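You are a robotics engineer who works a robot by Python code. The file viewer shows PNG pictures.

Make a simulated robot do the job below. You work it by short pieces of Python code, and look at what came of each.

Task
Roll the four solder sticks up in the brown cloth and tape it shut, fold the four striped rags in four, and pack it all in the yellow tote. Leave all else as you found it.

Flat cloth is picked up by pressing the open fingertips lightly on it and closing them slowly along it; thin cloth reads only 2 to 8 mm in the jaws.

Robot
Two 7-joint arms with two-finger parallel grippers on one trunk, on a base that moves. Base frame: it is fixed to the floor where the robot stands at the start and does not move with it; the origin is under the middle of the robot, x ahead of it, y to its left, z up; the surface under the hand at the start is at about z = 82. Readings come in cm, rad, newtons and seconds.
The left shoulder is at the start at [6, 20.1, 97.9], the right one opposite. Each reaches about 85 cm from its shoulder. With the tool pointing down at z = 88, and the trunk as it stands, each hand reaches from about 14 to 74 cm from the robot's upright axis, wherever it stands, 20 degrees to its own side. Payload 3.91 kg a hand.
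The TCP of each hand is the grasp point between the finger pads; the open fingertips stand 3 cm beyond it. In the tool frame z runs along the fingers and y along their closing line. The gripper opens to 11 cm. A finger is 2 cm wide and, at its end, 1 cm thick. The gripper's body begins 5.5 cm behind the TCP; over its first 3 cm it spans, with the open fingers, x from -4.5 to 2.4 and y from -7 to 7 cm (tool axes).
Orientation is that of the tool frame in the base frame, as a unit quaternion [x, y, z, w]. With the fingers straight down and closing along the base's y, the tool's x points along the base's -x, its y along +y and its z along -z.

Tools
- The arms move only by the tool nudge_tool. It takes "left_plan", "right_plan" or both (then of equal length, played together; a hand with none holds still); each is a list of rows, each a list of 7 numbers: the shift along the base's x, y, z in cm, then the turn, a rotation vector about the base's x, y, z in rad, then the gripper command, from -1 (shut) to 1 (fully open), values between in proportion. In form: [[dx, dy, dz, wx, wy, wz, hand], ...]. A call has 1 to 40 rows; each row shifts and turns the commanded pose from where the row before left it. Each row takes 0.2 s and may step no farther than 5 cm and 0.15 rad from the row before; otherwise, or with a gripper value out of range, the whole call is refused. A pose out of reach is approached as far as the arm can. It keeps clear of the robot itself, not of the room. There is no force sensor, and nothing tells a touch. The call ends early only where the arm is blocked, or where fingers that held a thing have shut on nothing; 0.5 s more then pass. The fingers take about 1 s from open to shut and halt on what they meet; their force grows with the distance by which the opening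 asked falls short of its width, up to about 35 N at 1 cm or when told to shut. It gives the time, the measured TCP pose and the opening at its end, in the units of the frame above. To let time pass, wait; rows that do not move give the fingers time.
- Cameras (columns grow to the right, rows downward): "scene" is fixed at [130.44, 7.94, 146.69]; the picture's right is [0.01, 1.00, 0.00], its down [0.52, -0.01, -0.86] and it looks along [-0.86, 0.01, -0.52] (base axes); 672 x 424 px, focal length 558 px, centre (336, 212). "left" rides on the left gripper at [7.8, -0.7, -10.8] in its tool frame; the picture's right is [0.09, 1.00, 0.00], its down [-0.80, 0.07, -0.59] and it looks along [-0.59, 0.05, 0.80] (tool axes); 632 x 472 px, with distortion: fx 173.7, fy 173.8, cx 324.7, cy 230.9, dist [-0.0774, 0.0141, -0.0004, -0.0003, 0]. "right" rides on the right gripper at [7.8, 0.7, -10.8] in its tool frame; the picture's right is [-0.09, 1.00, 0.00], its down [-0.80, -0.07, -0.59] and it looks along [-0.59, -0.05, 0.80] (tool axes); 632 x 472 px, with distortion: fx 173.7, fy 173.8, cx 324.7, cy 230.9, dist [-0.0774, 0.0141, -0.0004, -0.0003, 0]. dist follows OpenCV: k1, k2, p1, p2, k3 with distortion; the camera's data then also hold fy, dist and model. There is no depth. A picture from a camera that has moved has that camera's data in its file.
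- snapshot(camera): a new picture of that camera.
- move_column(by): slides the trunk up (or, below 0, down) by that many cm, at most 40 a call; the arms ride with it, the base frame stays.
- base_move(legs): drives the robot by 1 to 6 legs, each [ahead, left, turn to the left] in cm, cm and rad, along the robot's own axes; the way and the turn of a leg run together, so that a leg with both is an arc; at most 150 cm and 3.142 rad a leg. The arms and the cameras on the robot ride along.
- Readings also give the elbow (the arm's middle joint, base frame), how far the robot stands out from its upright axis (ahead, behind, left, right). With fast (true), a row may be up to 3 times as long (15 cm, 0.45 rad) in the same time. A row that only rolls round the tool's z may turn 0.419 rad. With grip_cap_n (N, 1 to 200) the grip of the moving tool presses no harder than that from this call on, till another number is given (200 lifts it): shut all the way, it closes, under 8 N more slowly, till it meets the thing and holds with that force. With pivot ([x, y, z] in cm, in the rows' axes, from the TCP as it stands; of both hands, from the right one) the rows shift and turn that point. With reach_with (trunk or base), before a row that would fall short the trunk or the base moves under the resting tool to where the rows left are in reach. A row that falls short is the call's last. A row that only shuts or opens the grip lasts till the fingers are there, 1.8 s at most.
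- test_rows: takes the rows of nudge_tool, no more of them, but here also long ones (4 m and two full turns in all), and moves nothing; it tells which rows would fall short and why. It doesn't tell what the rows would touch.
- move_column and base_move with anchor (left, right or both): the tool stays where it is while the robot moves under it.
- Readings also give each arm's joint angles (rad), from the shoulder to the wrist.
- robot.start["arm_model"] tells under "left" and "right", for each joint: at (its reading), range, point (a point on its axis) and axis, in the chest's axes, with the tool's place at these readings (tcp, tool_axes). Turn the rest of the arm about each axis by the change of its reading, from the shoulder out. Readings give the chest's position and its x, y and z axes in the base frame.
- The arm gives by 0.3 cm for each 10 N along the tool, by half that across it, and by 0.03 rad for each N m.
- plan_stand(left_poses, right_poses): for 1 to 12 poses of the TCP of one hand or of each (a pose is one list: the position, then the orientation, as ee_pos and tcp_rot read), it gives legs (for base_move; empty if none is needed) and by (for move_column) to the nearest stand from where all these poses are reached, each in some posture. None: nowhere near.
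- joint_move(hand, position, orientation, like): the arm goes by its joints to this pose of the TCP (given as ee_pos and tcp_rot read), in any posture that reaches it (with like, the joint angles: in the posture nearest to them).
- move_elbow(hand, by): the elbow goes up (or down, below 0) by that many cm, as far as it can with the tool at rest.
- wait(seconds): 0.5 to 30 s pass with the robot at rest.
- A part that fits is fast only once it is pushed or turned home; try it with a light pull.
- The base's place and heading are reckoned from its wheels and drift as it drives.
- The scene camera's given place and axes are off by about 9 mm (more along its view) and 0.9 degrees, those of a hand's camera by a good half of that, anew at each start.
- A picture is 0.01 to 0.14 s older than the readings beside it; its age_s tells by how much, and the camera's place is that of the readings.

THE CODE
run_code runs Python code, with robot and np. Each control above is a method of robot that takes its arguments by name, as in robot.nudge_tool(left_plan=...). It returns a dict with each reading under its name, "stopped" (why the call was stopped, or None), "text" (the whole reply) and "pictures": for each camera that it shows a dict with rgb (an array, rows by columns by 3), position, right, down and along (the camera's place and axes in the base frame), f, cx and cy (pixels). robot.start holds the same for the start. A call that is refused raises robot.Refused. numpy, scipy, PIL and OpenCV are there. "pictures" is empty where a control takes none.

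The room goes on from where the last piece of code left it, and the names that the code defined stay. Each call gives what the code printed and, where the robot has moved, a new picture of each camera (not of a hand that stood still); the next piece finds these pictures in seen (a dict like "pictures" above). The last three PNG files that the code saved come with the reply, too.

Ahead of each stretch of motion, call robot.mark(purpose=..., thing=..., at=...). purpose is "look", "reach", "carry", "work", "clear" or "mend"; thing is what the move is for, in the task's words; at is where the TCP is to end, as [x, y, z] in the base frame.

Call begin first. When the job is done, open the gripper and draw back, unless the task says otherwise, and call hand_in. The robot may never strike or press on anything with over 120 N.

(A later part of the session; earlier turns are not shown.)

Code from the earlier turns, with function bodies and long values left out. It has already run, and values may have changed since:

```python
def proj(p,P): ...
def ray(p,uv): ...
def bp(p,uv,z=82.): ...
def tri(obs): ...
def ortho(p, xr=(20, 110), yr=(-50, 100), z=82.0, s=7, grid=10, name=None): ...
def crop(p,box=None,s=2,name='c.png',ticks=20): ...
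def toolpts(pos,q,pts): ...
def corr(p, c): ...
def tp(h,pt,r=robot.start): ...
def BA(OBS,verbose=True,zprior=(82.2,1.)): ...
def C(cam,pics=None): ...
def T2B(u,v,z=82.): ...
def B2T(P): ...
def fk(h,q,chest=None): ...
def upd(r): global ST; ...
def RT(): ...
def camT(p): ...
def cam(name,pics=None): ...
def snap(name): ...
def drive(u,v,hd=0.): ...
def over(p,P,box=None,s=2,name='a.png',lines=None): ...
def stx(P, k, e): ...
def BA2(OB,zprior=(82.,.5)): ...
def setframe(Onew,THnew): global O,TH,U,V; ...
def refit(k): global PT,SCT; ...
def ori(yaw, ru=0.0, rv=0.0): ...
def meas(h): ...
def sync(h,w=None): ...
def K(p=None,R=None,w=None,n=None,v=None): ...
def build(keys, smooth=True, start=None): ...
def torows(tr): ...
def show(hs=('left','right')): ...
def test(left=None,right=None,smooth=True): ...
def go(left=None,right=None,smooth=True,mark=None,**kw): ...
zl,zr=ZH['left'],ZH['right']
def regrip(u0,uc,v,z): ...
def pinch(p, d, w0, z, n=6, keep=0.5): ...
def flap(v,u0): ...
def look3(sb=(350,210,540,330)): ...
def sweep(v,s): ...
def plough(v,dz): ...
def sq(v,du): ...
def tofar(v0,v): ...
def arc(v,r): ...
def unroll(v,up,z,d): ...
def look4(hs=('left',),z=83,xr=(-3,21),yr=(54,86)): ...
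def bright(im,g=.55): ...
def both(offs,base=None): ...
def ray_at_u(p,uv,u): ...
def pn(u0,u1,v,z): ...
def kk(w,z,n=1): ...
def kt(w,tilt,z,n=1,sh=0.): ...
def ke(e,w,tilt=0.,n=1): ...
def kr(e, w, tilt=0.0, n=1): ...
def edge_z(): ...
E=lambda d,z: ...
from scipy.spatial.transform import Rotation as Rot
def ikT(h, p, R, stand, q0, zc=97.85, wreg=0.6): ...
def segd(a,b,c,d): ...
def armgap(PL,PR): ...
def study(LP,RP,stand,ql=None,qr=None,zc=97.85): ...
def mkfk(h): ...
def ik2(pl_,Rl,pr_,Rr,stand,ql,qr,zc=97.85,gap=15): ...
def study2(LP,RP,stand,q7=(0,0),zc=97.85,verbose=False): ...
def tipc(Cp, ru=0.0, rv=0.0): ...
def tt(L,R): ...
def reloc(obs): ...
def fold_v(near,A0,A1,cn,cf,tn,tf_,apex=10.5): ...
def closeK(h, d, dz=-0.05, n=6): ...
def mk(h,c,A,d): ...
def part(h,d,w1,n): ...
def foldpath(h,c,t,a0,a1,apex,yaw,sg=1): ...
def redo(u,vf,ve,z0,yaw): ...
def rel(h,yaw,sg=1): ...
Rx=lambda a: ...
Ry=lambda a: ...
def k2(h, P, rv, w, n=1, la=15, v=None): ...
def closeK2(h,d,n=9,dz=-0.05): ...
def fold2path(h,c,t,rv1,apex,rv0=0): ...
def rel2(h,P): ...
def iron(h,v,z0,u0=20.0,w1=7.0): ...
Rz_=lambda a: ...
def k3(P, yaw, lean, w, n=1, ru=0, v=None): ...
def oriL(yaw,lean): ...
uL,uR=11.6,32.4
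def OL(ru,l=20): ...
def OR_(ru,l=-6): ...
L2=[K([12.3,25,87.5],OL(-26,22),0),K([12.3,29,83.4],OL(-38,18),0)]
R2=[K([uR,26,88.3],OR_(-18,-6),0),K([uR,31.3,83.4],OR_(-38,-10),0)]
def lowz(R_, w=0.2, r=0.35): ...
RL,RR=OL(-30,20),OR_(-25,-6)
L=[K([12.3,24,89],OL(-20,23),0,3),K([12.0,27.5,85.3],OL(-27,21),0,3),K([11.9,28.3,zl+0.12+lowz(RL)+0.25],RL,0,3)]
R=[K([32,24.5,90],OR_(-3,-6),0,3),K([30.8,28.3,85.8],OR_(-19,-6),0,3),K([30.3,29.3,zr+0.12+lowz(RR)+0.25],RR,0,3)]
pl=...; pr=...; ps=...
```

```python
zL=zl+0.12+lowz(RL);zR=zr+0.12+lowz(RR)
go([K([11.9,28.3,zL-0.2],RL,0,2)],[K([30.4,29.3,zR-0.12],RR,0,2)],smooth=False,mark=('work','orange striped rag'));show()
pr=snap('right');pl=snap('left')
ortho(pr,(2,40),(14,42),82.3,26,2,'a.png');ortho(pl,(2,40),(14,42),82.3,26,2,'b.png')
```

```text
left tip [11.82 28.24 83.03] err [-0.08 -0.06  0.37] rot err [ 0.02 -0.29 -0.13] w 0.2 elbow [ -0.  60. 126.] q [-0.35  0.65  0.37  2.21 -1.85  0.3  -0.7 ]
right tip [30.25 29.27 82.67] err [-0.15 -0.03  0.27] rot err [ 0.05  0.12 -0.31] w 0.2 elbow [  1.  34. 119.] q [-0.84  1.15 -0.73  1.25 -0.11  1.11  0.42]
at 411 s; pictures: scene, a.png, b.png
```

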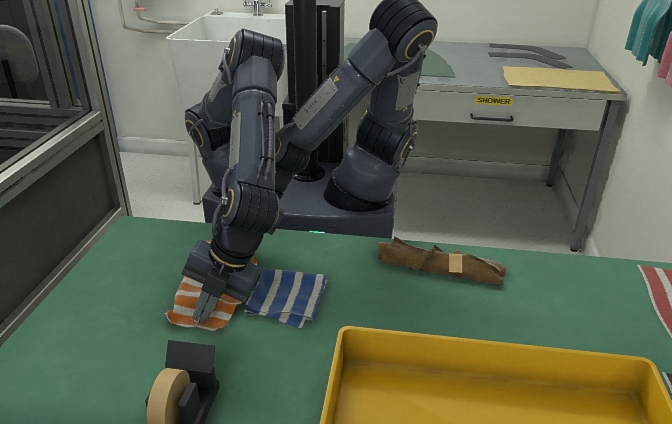

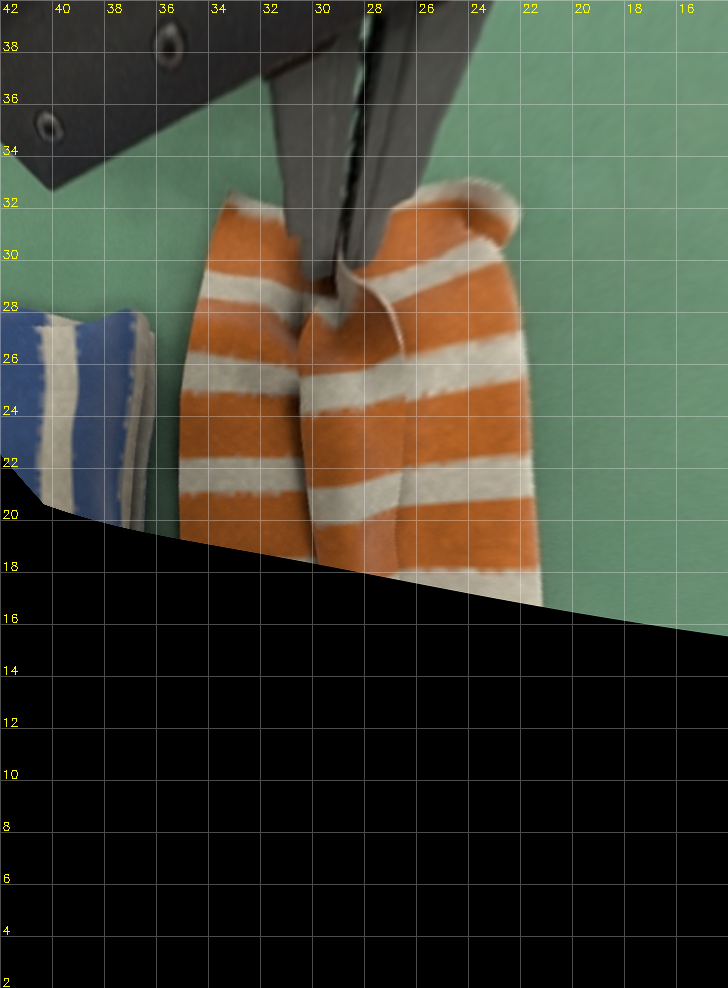

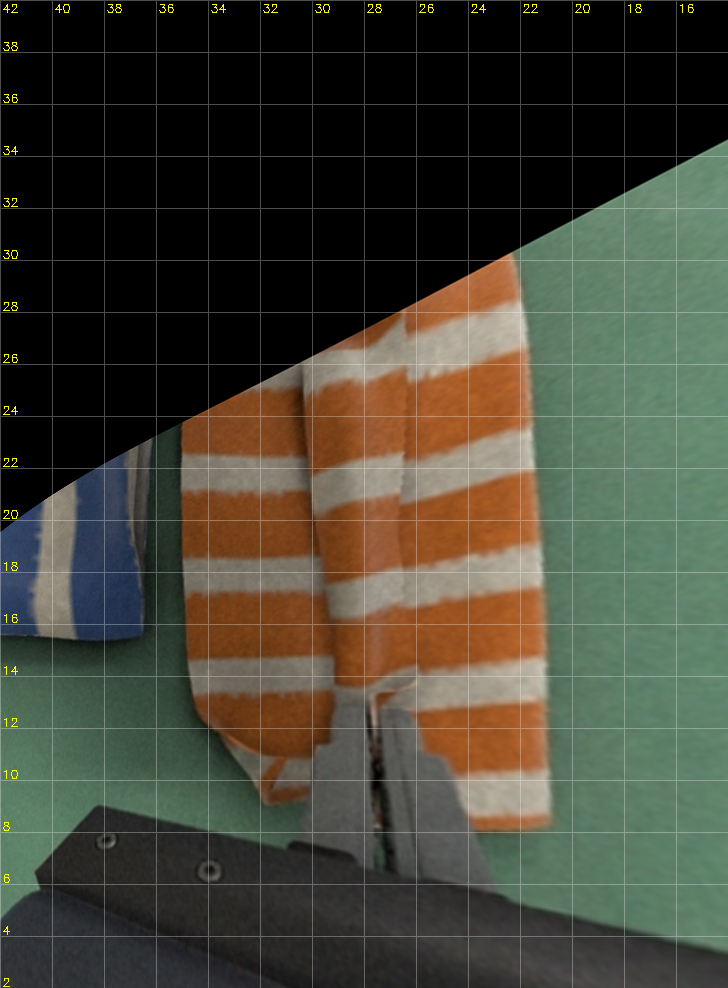

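```python
go([K([11.9,28.3,zL-0.12],RL,0,5)],[K([32.35,29.5,zR-0.04],RR,0,5)],smooth=False,mark=('work','orange striped rag'));show()
pr=snap('right');ps=snap('scene')
ortho(pr,(2,40),(14,42),82.3,26,2,'a.png')
RL2,RR2=OL(-38,18),OR_(-36,-8)
L=[K([11.9,28.6,zL+1.0],OL(-33,20),0,2),K([11.9,30.1,zL+0.8],RL2,0,3)]
R=[K([32.3,29.9,zR+1.0],OR_(-29,-6),0,2),K([32.3,31.8,zR+0.9],RR2,0,3)]
if test(L,R):
    go(L,R);show()
    pr=snap('right');pl=snap('left');ps=snap('scene')
    ortho(pr,(2,40),(14,42),82.3,26,2,'b.png');ortho(pl,(2,40),(14,42),82.3,26,2,'c.png')
```

```text
left tip [11.83 28.24 83.04] err [-0.07 -0.06  0.3 ] rot err [ 0.03 -0.24 -0.02] w 0.2 elbow [ -0.  60. 126.] q [-0.35  0.65  0.37  2.2  -1.85  0.3  -0.7 ]
right tip [31.93 29.42 82.64] err [-0.42 -0.08  0.15] rot err [-0.21  0.55 -0.41] w 0.2 elbow [  2.  33. 118.] q [-0.8   1.18 -0.72  1.15 -0.11  1.16  0.41]
5 rows: every row is in reach
left tip [11.96 30.07 83.81] err [ 0.06 -0.03  0.15] rot err [ 0.02 -0.31  0.11] w 0.2 elbow [  1.  66. 124.] q [-0.04  0.64  0.56  2.27 -2.18  0.24 -0.5 ]
right tip [32.11 31.78 83.44] err [-0.19 -0.02  0.02] rot err [ 0.15  0.27 -0.26] w 0.2 elbow [  1.  37. 115.] q [-0.88  1.3  -0.77  1.04 -0.18  1.28  0.48]
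at 414 s; pictures: scene, right, left, a.png, b.png, c.png
```

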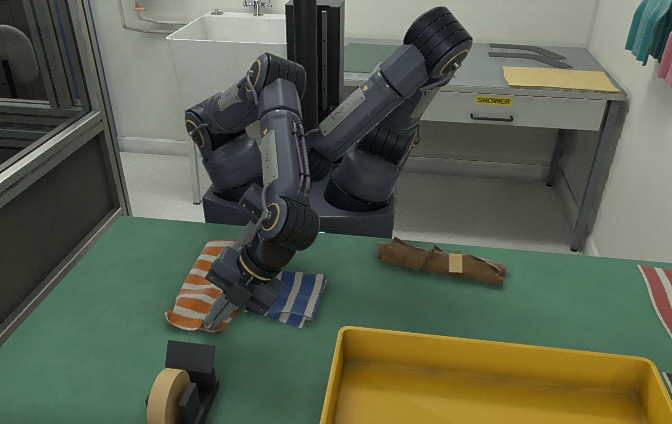

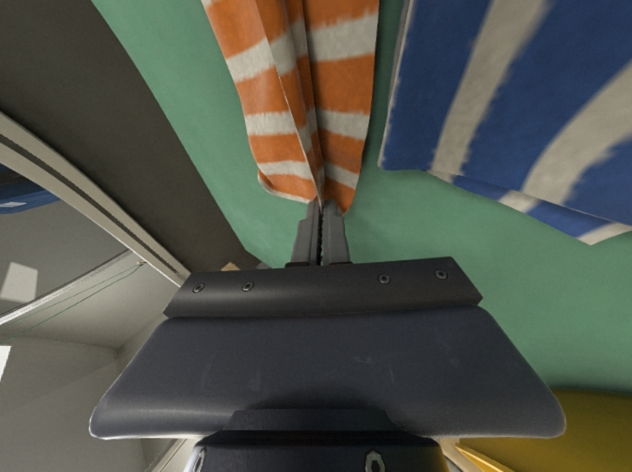

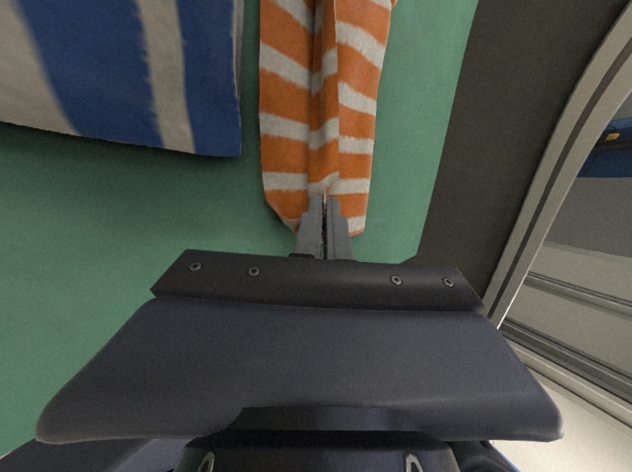

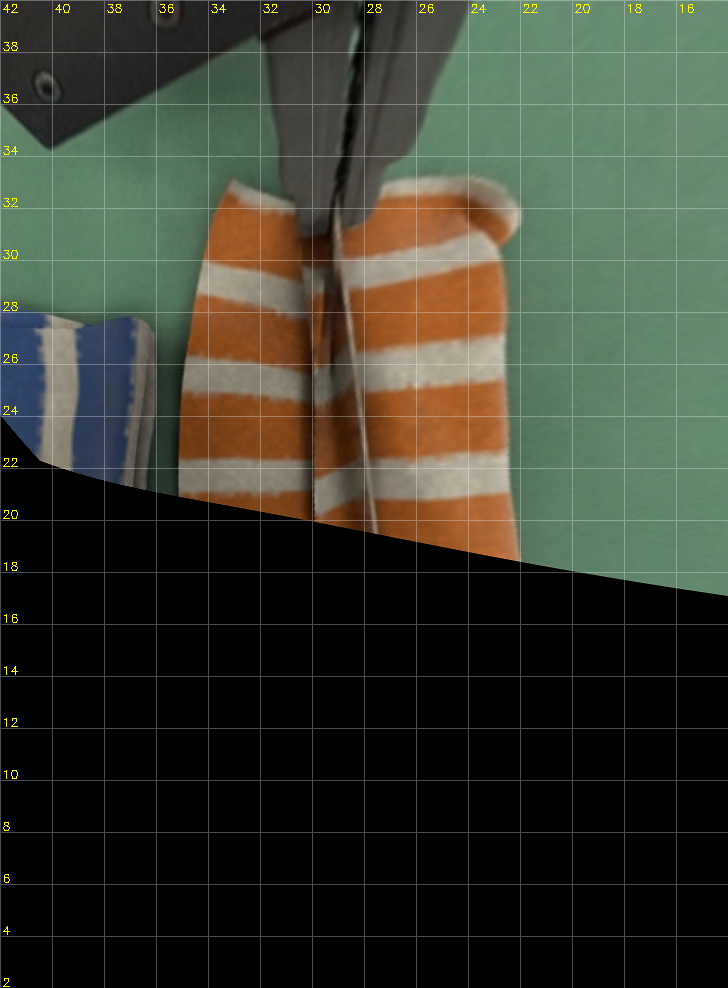

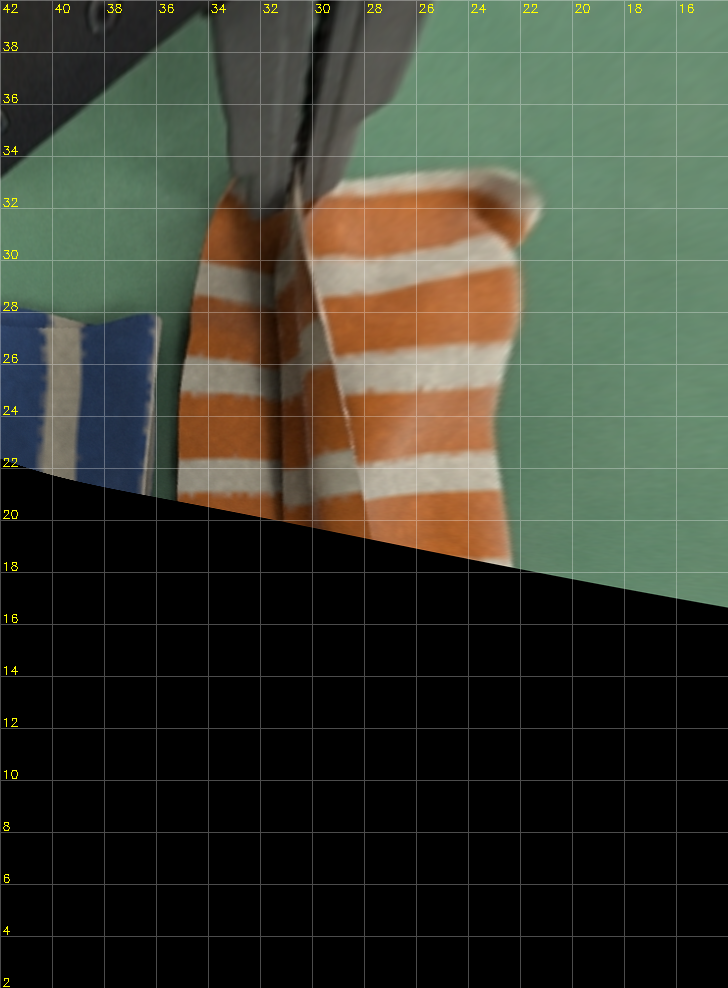

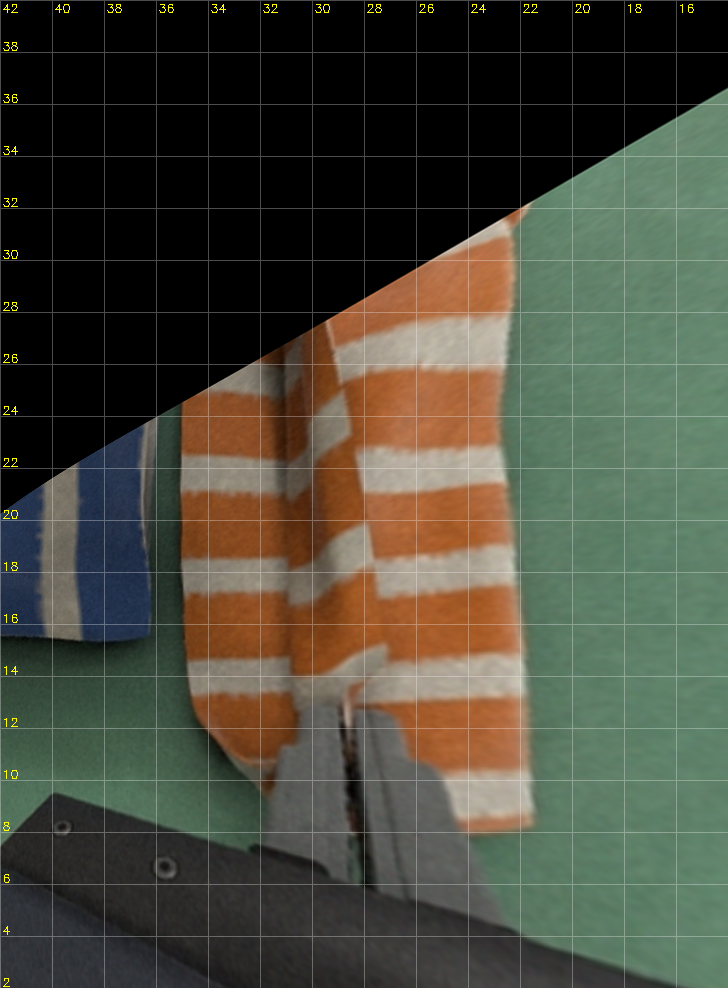

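```python
L=[K([11.9,30.3,zL+0.85],RL2,1.0,2),K([11.3,32.2,zL+0.55],OL(-33,18),1.0,2),K([9.6,35.2,zL+0.45],OL(-28,16),1.0,3),K([8.5,38,zL+5],OL(-16,12),2.0,3)]
R=[K([32.3,32.0,zR+1.0],RR2,1.0,2),K([32.4,33.8,zR+1.2],OR_(-33,-8),1.4,2),K([32.5,35.6,zR+2.2],OR_(-24,-8),2.0,3),K([32,34,zR+8],OR_(-4,-6),3.0,3)]
if test(L,R):
    go(L,R,mark=('clear','orange striped rag'));show()
    pr=snap('right');pl=snap('left');ps=snap('scene')
    ortho(pr,(2,40),(14,42),82.3,26,2,'a.png');ortho(pl,(2,40),(14,42),82.3,26,2,'b.png');crop(ps,(130,210,300,350),7,'c.png',10)
```

```text
10 rows: every row is in reach
left tip [ 8.46 37.99 87.95] err [-0.04 -0.01  0.09] rot err [-0.26  0.07  0.09] w 1.98 elbow [-19.  51. 131.] q [-1.54  0.55 -1.13  2.23 -2.53 -0.59  0.01]
right tip [31.95 33.93 90.57] err [-0.05 -0.07  0.05] rot err [ 0.17  0.42 -0.02] w 2.99 elbow [  1.  27. 123.] q [-0.74  0.94 -0.59  1.13  0.05  1.21  0.31]
at 416 s; pictures: scene, right, left, a.png, b.png, c.png
```

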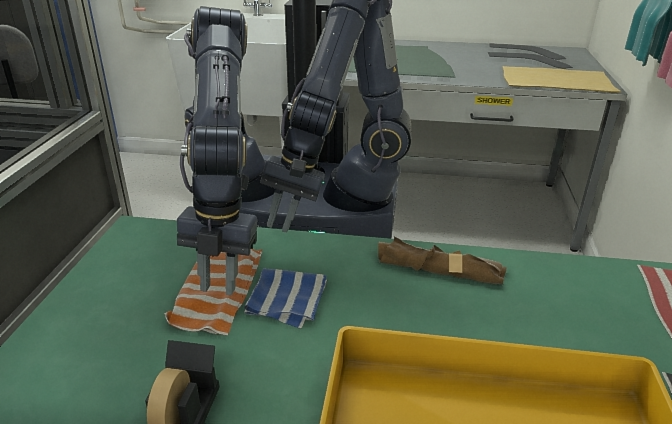

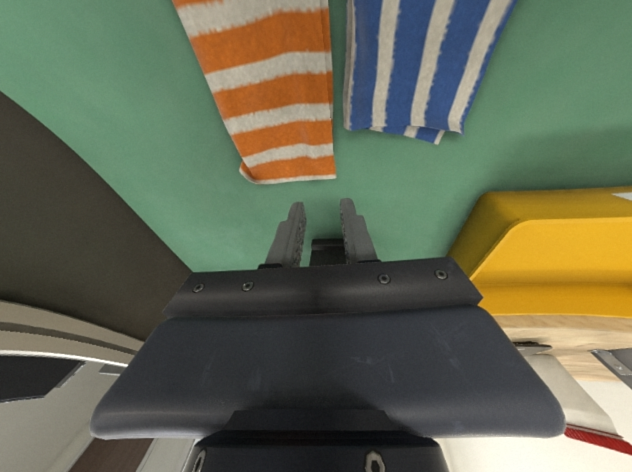

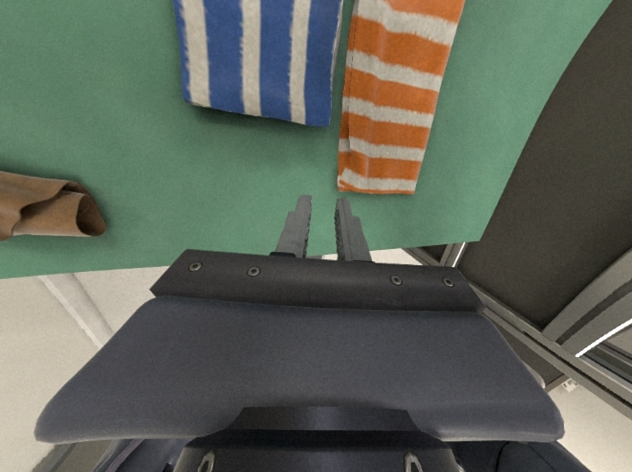

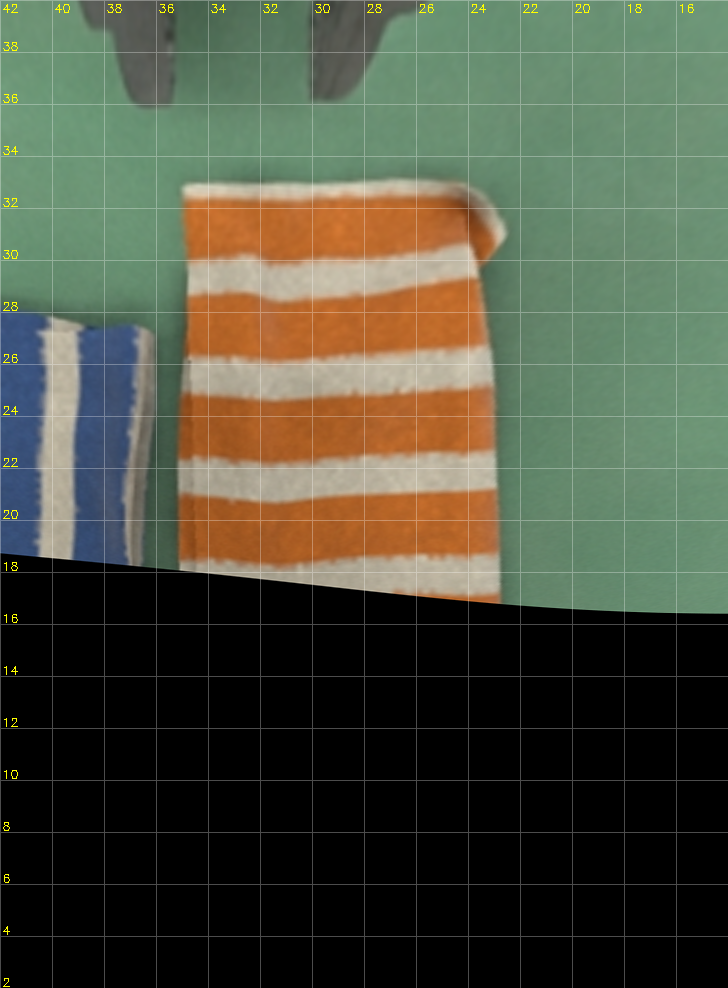

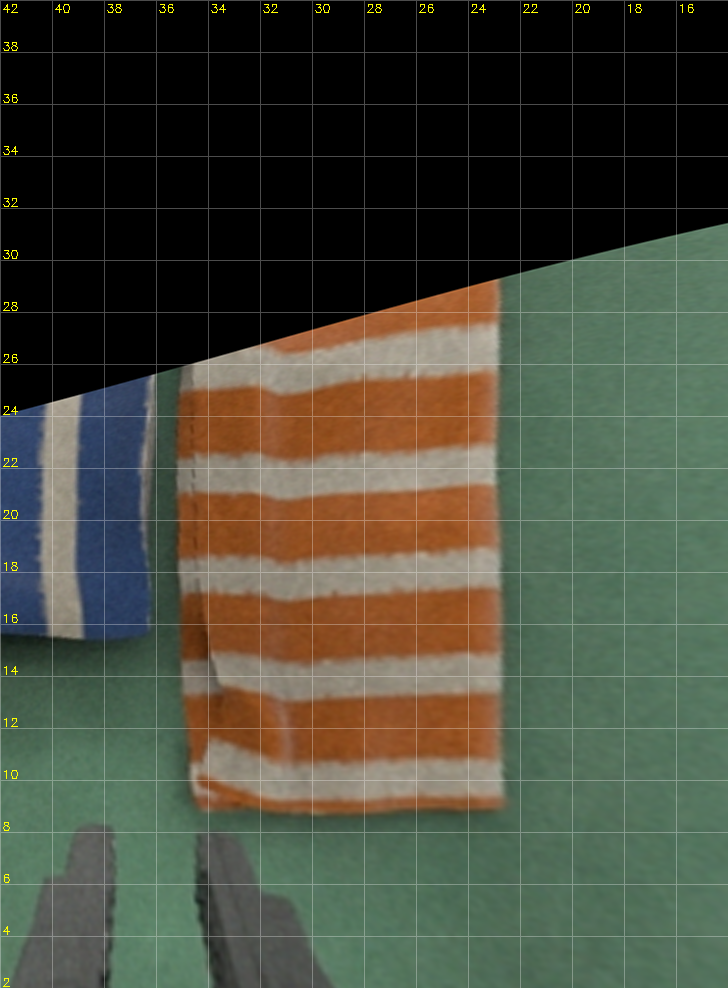

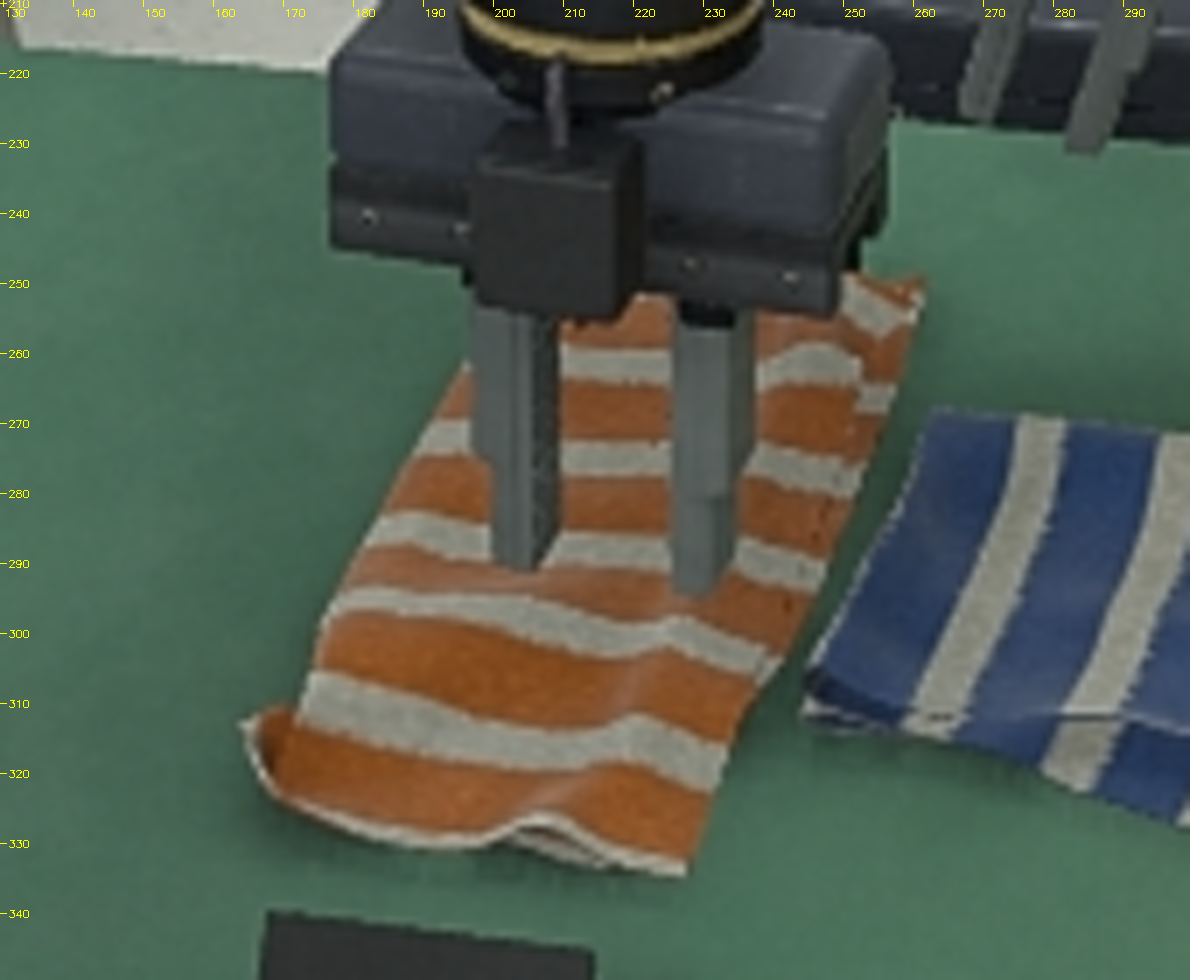

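```python
W=4.3
pL=np.array([8.5+W/2,33.2,zl]);pR=np.array([8.45+W/2,24.5,zr])
L=[k2('left',pL+[0,1.5,7],-3,W,5),k2('left',pL+[0,0,0.05],-3.2,W,4),k2('left',[6.5,33.2,zl+0.5],0,0),k2('left',[14.5,33.2,zl+8.4],20,0),k2('left',[23,33.4,zl+1.5],38,0),k2('left',[27.4,33.4,zl+2.7],26,0)]
R=[k2('right',pR+[6,-2,7],-3,W,5),k2('right',pR+[0,0,0.05],-3.2,W,4),k2('right',[6.5,24.5,zr+0.5],0,0),k2('right',[14.5,24.5,zr+8.4],20,0),k2('right',[23,24.7,zr+1.5],38,0),k2('right',[27.4,24.7,zr+2.7],26,0)]
test(L,R,False)
print(study2([(k['p'],k['R']) for k in L],[(k['p'],k['R']) for k in R],(-25.6,37.1,0),(-0.8,-1.2),verbose=True))
```

```text
29 rows: every row is in reach
L [-0.44  0.47  0.23  1.94 -0.29  0.78 -0.73] [ -6.  61. 128.] R [-0.32  0.33 -0.21  1.9  -0.03  0.88 -1.44] [ -9.   9. 129.] e 0.0 gap 19.7
L [-0.48  0.64  0.15  1.99 -0.37  0.56 -0.66] [ -2.  58. 127.] R [-0.34  0.37 -0.21  2.19 -0.04  0.56 -1.41] [ -8.  10. 129.] e 0.0 gap 15.3
L [-0.51  0.59  0.19  2.07 -0.32  0.57 -0.63] [ -3.  58. 127.] R [-0.38  0.3  -0.22  2.27 -0.04  0.59 -1.36] [-11.   9. 129.] e 0.0 gap 15.3
L [-0.3   0.75  0.29  1.47 -0.08  1.27 -0.87] [  2.  59. 124.] R [-0.3   0.52 -0.19  1.64  0.07  1.34 -1.37] [ -4.  12. 127.] e 0.0 gap 15.3
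L [-0.22  1.25  0.27  0.79 -0.05  1.72 -0.97] [ 12.  54. 110.] R [-0.14  1.05 -0.16  1.    0.13  1.73 -1.37] [  9.  15. 115.] e 0.0 gap 15.3
L [-0.25  1.22  0.25  0.74 -0.12  1.63 -1.02] [ 11.  54. 112.] R [-0.16  1.02 -0.16  0.96  0.1   1.62 -1.41] [  9.  15. 116.] e 0.0 gap 15.3
(np.float64(0.007746345570382347), np.float64(15.31637578436792), np.float64(9.226941025903649), np.float64(61.36441912278907))
at 416 s; pictures: scene
```

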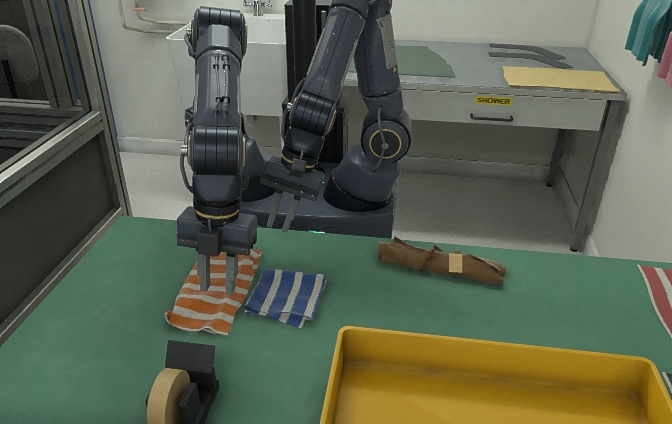

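```python
R=[K([24,22,92],ori(40,14),3.8,4),k2('right',pR+[0.8,-2.5,6],-3,W,5,18)]
if test(None,R):
    go(None,R,mark=('reach','orange striped rag','right'))
k=k2('left',pL+[0,3,7],-3,W,5,17)
def jm(h,k,like):
    Rb=RT()@k['R'] if np.allclose(RT()@np.array([1,0,0]),T2B(1,0,0)-T2B(0,0,0),atol=1e-6) else RT().T@k['R']
    pb=T2B(*(k['p']-3*k['R'][:,2]))
    r=robot.joint_move(hand=h,position=[float(x) for x in pb],orientation=[float(x) for x in Rot.from_matrix(Rb).as_quat()],like=like)
    upd(r); sync(h); return r
robot.mark(purpose='reach',thing='orange striped rag',at=[float(x) for x in T2B(*(k['p']-3*k['R'][:,2])).round(1)])
r=jm('left',k,[-0.35,0.47,0.3,1.96,-0.35,0.78,-0.73]);print(r['stopped'],r['text'][:200])
show()
pr=snap('right');pl=snap('left');ps=snap('scene')
ortho(pr,(2,24),(18,40),82.3,40,1,'a.png');ortho(pl,(2,24),(18,40),82.3,40,1,'b.png')
```

```text
13 rows: every row is in reach
None t: 423.6
left_ee_pos: [40.34, -3.33, 92.19]
left_tcp_rot: [0.752, 0.642, -0.095, 0.118]
left_gripper_width: 1.98
left_joint angles: [-0.332, 0.417, 0.297, 2.0, -0.284, 0.744, -0.768]
left_elbow: [27.8
left tip [10.65 35.24 89.33] err [0. 0. 0.] rot err [0. 0. 0.] w 1.98 elbow [ -6.  64. 128.] q [-0.33  0.42  0.3   2.   -0.28  0.74 -0.77]
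right tip [11.34 22.96 88.38] err [-0.04  0.    0.11] rot err [-0.    0.3  -0.19] w 4.28 elbow [-13.   7. 130.] q [-0.3   0.2  -0.2   2.1   0.    0.8  -1.49]
at 424 s; pictures: scene, right, left, a.png, b.png
```

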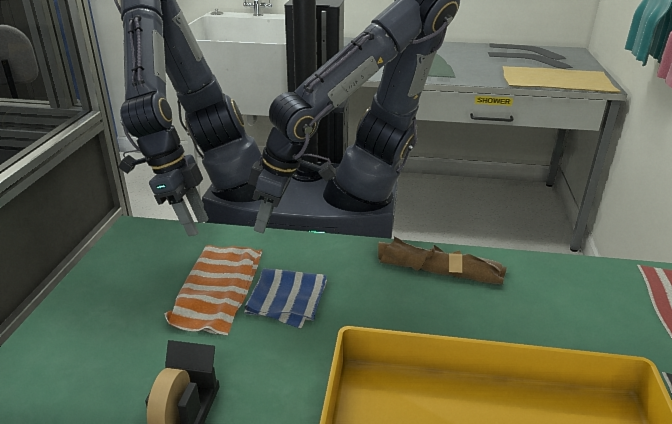

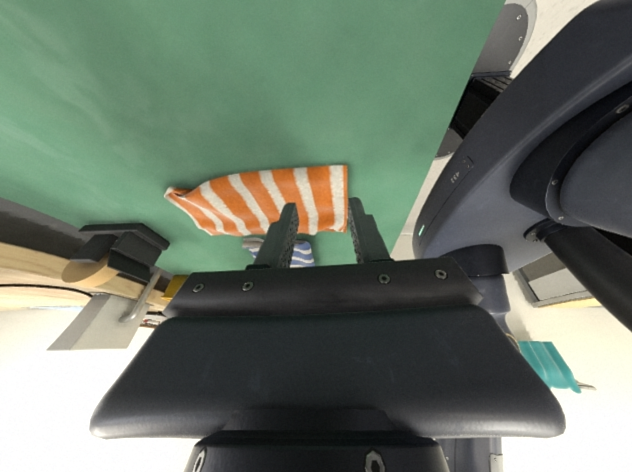

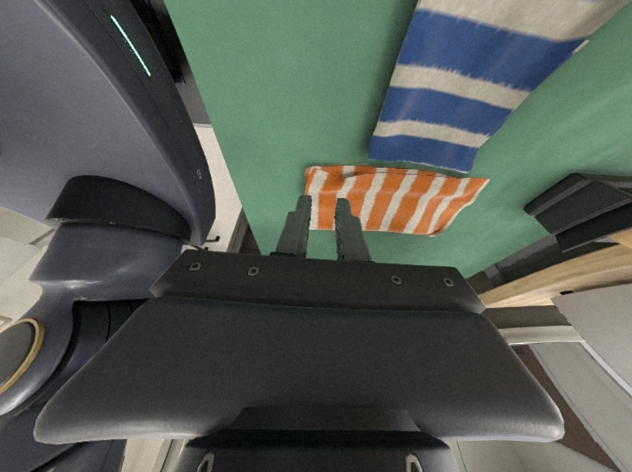

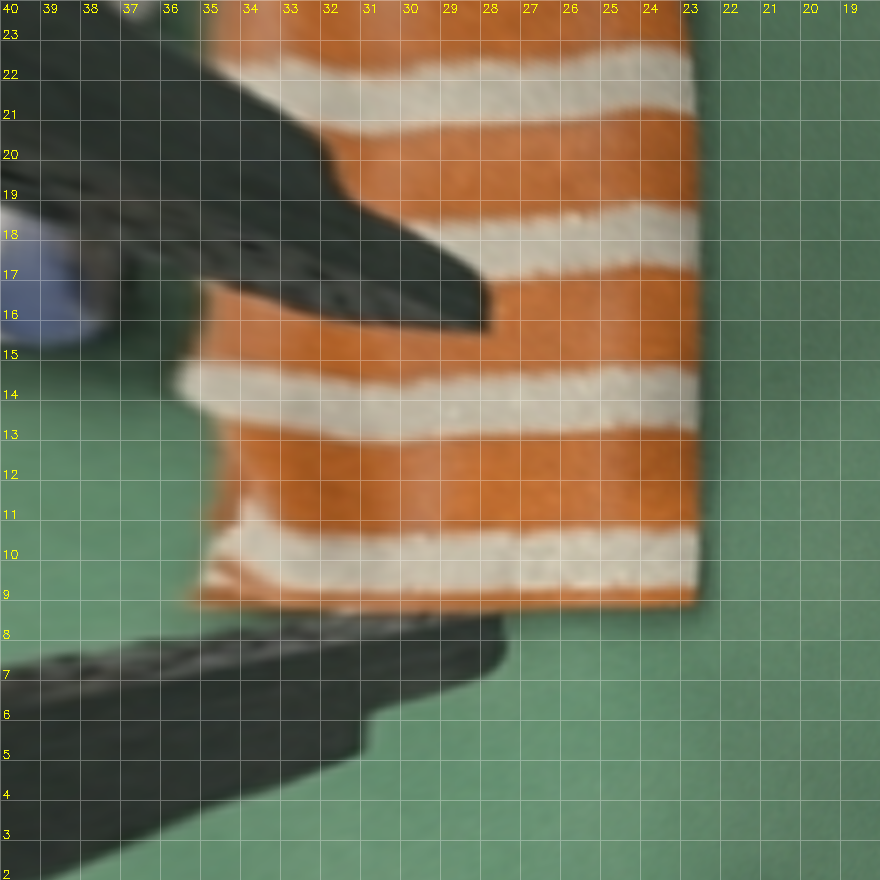

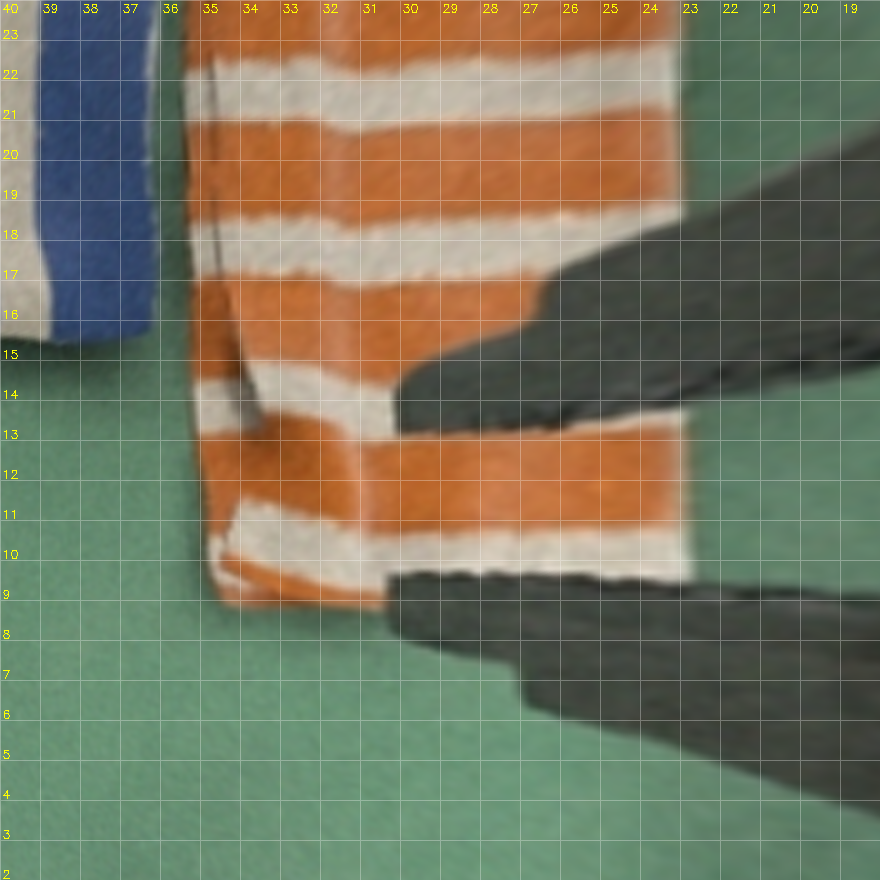

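```python
pL=np.array([8.45+W/2,33.5,zl]);pR=np.array([8.45+W/2,24.3,zr])
L=[k2('left',pL+[0,0.3,2],-3.2,W,4),k2('left',pL+[0,0,-0.03],-3.2,W,3)]
R=[k2('right',pR+[0,-0.2,2],-3.2,W,4),k2('right',pR+[0,0,-0.03],-3.2,W,3)]
go(L,R,mark=('reach','orange striped rag'));show()
go(closeK2('left',[1,0,0],10,-0.02),closeK2('right',[1,0,0],10,-0.02),smooth=False)
show()
pr=snap('right');pl=snap('left');ps=snap('scene')
crop(pr,(260,150,390,260),8,'a.png',10);crop(pl,(260,150,390,260),8,'b.png',10);crop(ps,(140,210,300,340),7,'c.png',10)
```

```text
left tip [10.57 32.53 82.41] err [-0.02 -0.    0.16] rot err [-0.01  0.15 -0.15] w 4.3 elbow [ -2.  59. 127.] q [-0.44  0.62  0.2   2.01 -0.42  0.56 -0.62]
right tip [10.52 25.26 82.37] err [-0.07 -0.01  0.18] rot err [-0.01  0.17 -0.05] w 4.28 elbow [ -8.  10. 129.] q [-0.33  0.36 -0.19  2.19 -0.05  0.56 -1.39]
left tip [12.31 32.44 82.45] err [-0.22 -0.09  0.18] rot err [ 0.05  0.51 -0.53] w 0.32 elbow [ -1.  59. 126.] q [-0.4   0.65  0.21  1.95 -0.41  0.6  -0.67]
right tip [12.4  25.21 82.37] err [-0.13 -0.05  0.16] rot err [-0.17  0.16 -0.06] w 0.74 elbow [ -7.  10. 129.] q [-0.35  0.4  -0.22  2.13 -0.02  0.59 -1.44]
at 428 s; pictures: scene, right, left, a.png, b.png, c.png
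```

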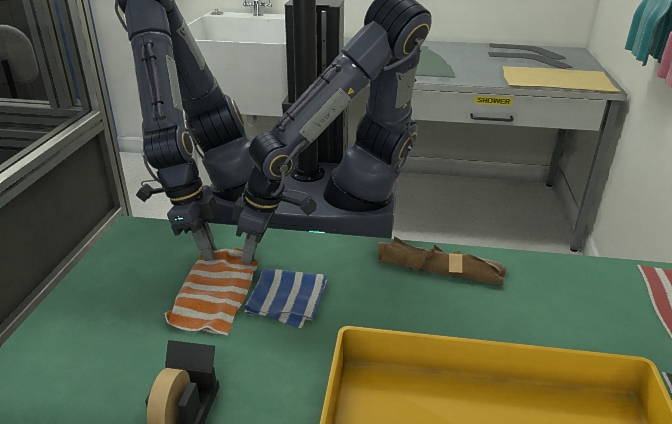

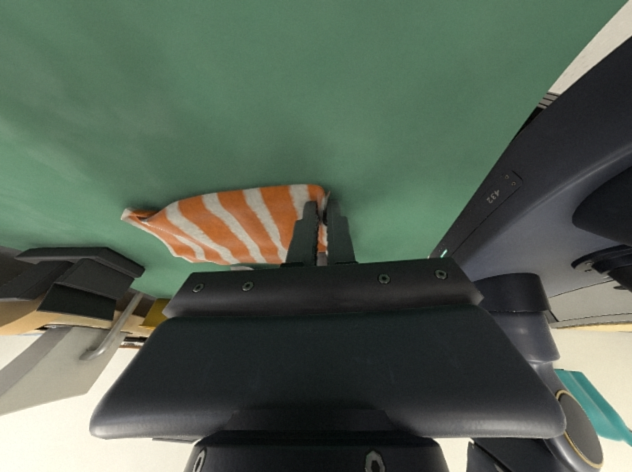

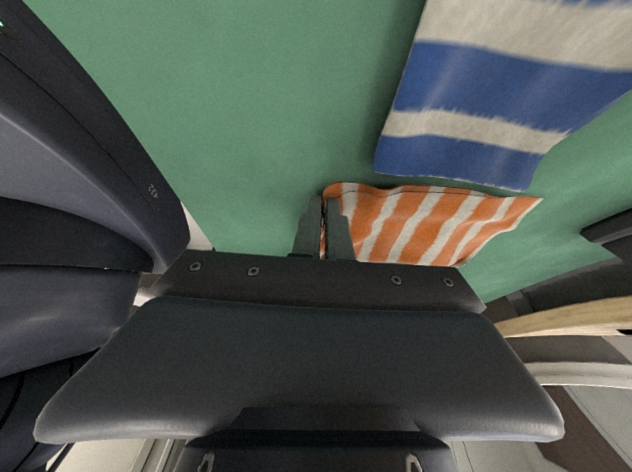

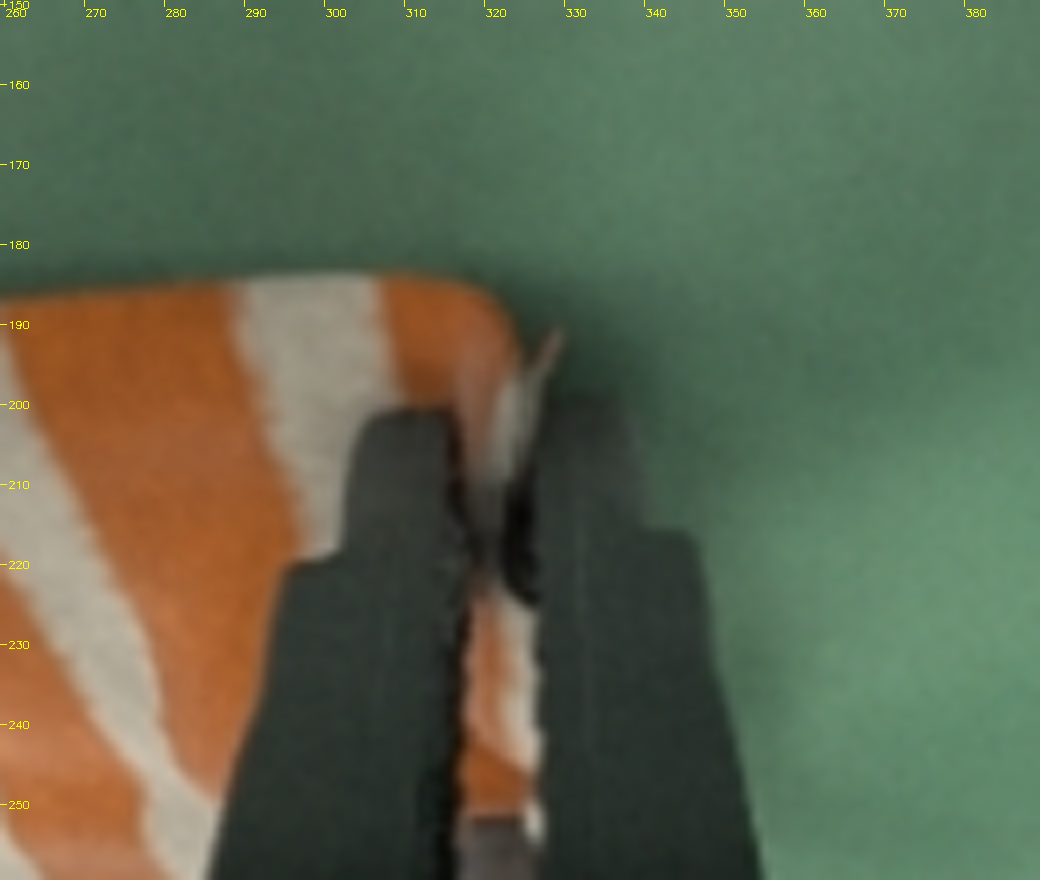

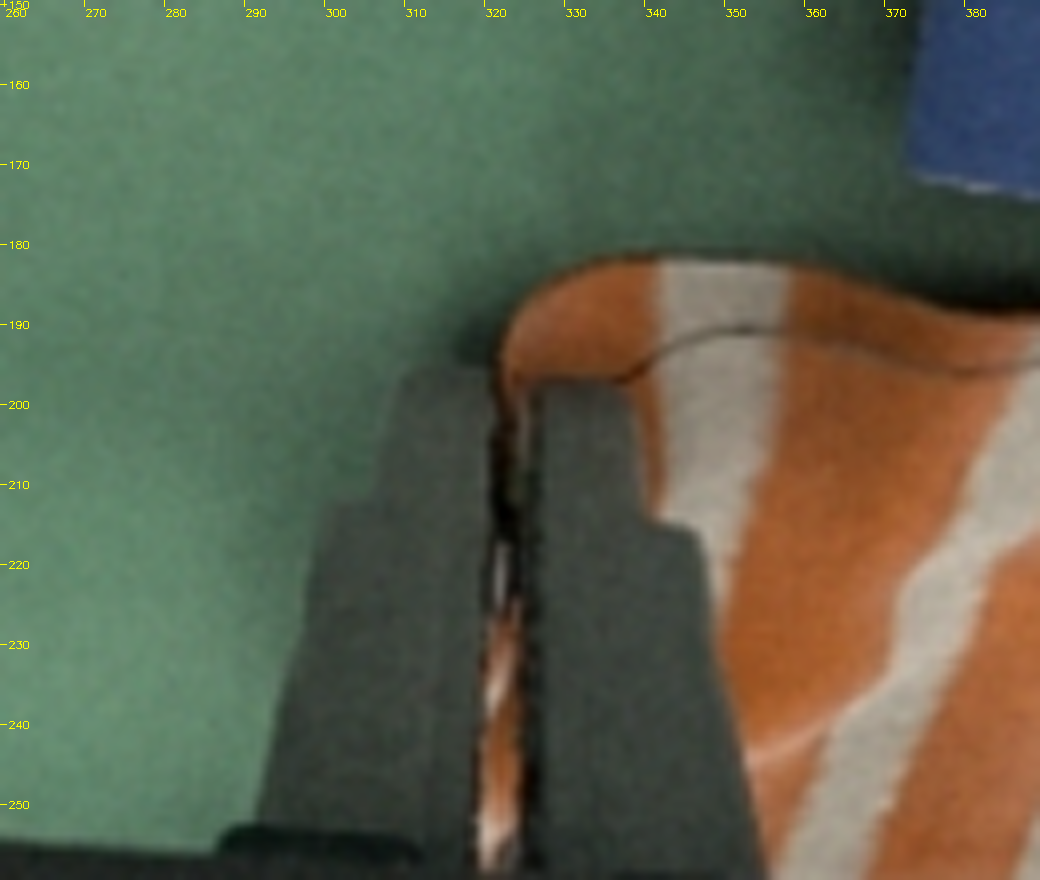

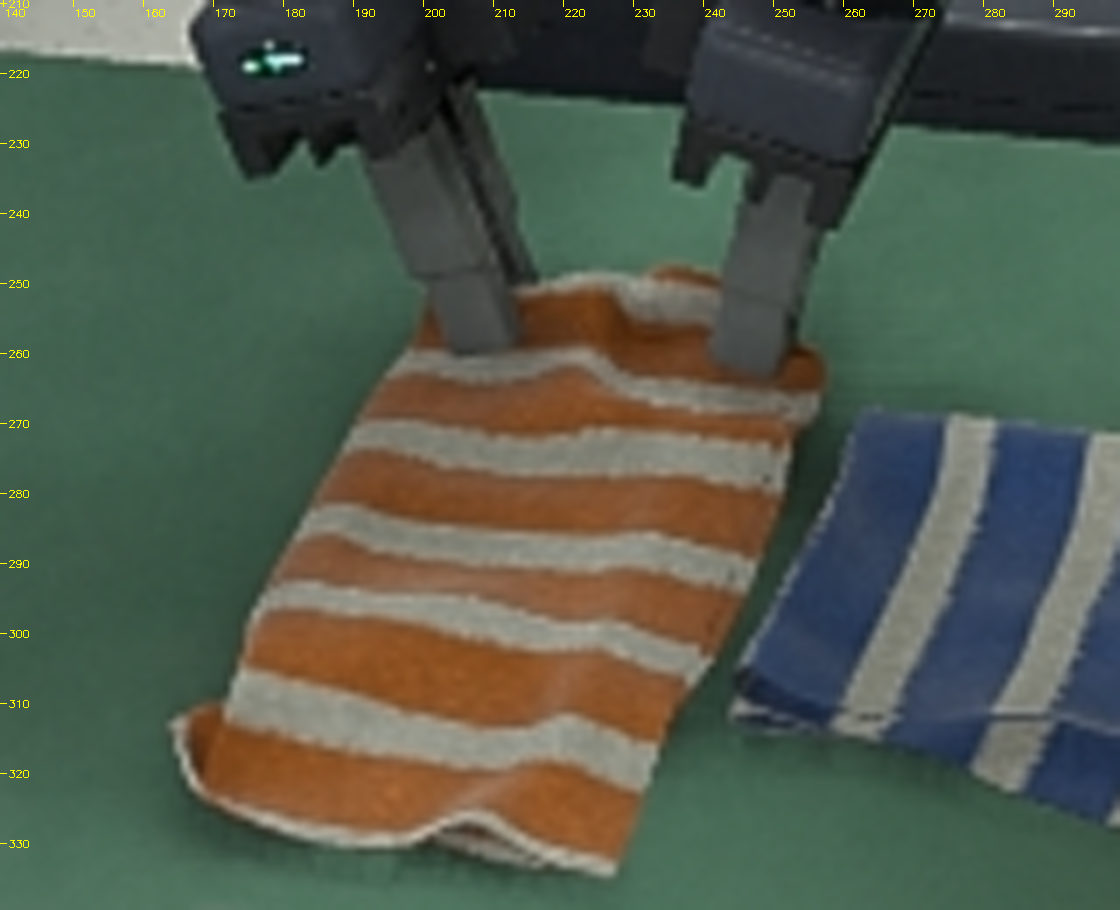

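```python
L=[k2('left',[11.3,33.3,zl+0.6],-3,0,1),k2('left',[5.5,32.7,zl+0.7],-3,0,4)]
R=[k2('right',[11.4,24.1,zr+0.6],-3,0,1),k2('right',[5.6,23.5,zr+0.7],-3,0,4)]
if test(L,R):
    go(L,R,mark=('work','orange striped rag'));show()
    pr=snap('right');pl=snap('left');ps=snap('scene')
    ortho(ps,(0,32),(16,42),82.2,30,2,'a.png');ortho(pl,(0,32),(16,42),82.2,30,2,'b.png')
```

```text
5 rows: every row is in reach
left tip [ 5.52 31.72 82.9 ] err [ 0.04 -0.02 -0.07] rot err [ 0.06  0.17 -0.34] w 0.31 elbow [ -4.  58. 128.] q [-0.55  0.56  0.2   2.13 -0.42  0.52 -0.49]
right tip [ 5.5  24.43 82.97] err [-0.09 -0.03  0.06] rot err [-0.1   0.05 -0.04] w 0.32 elbow [-13.   8. 130.] q [-0.4   0.22 -0.24  2.35 -0.09  0.54 -1.35]
at 429 s; pictures: scene, right, left, a.png, b.png
```

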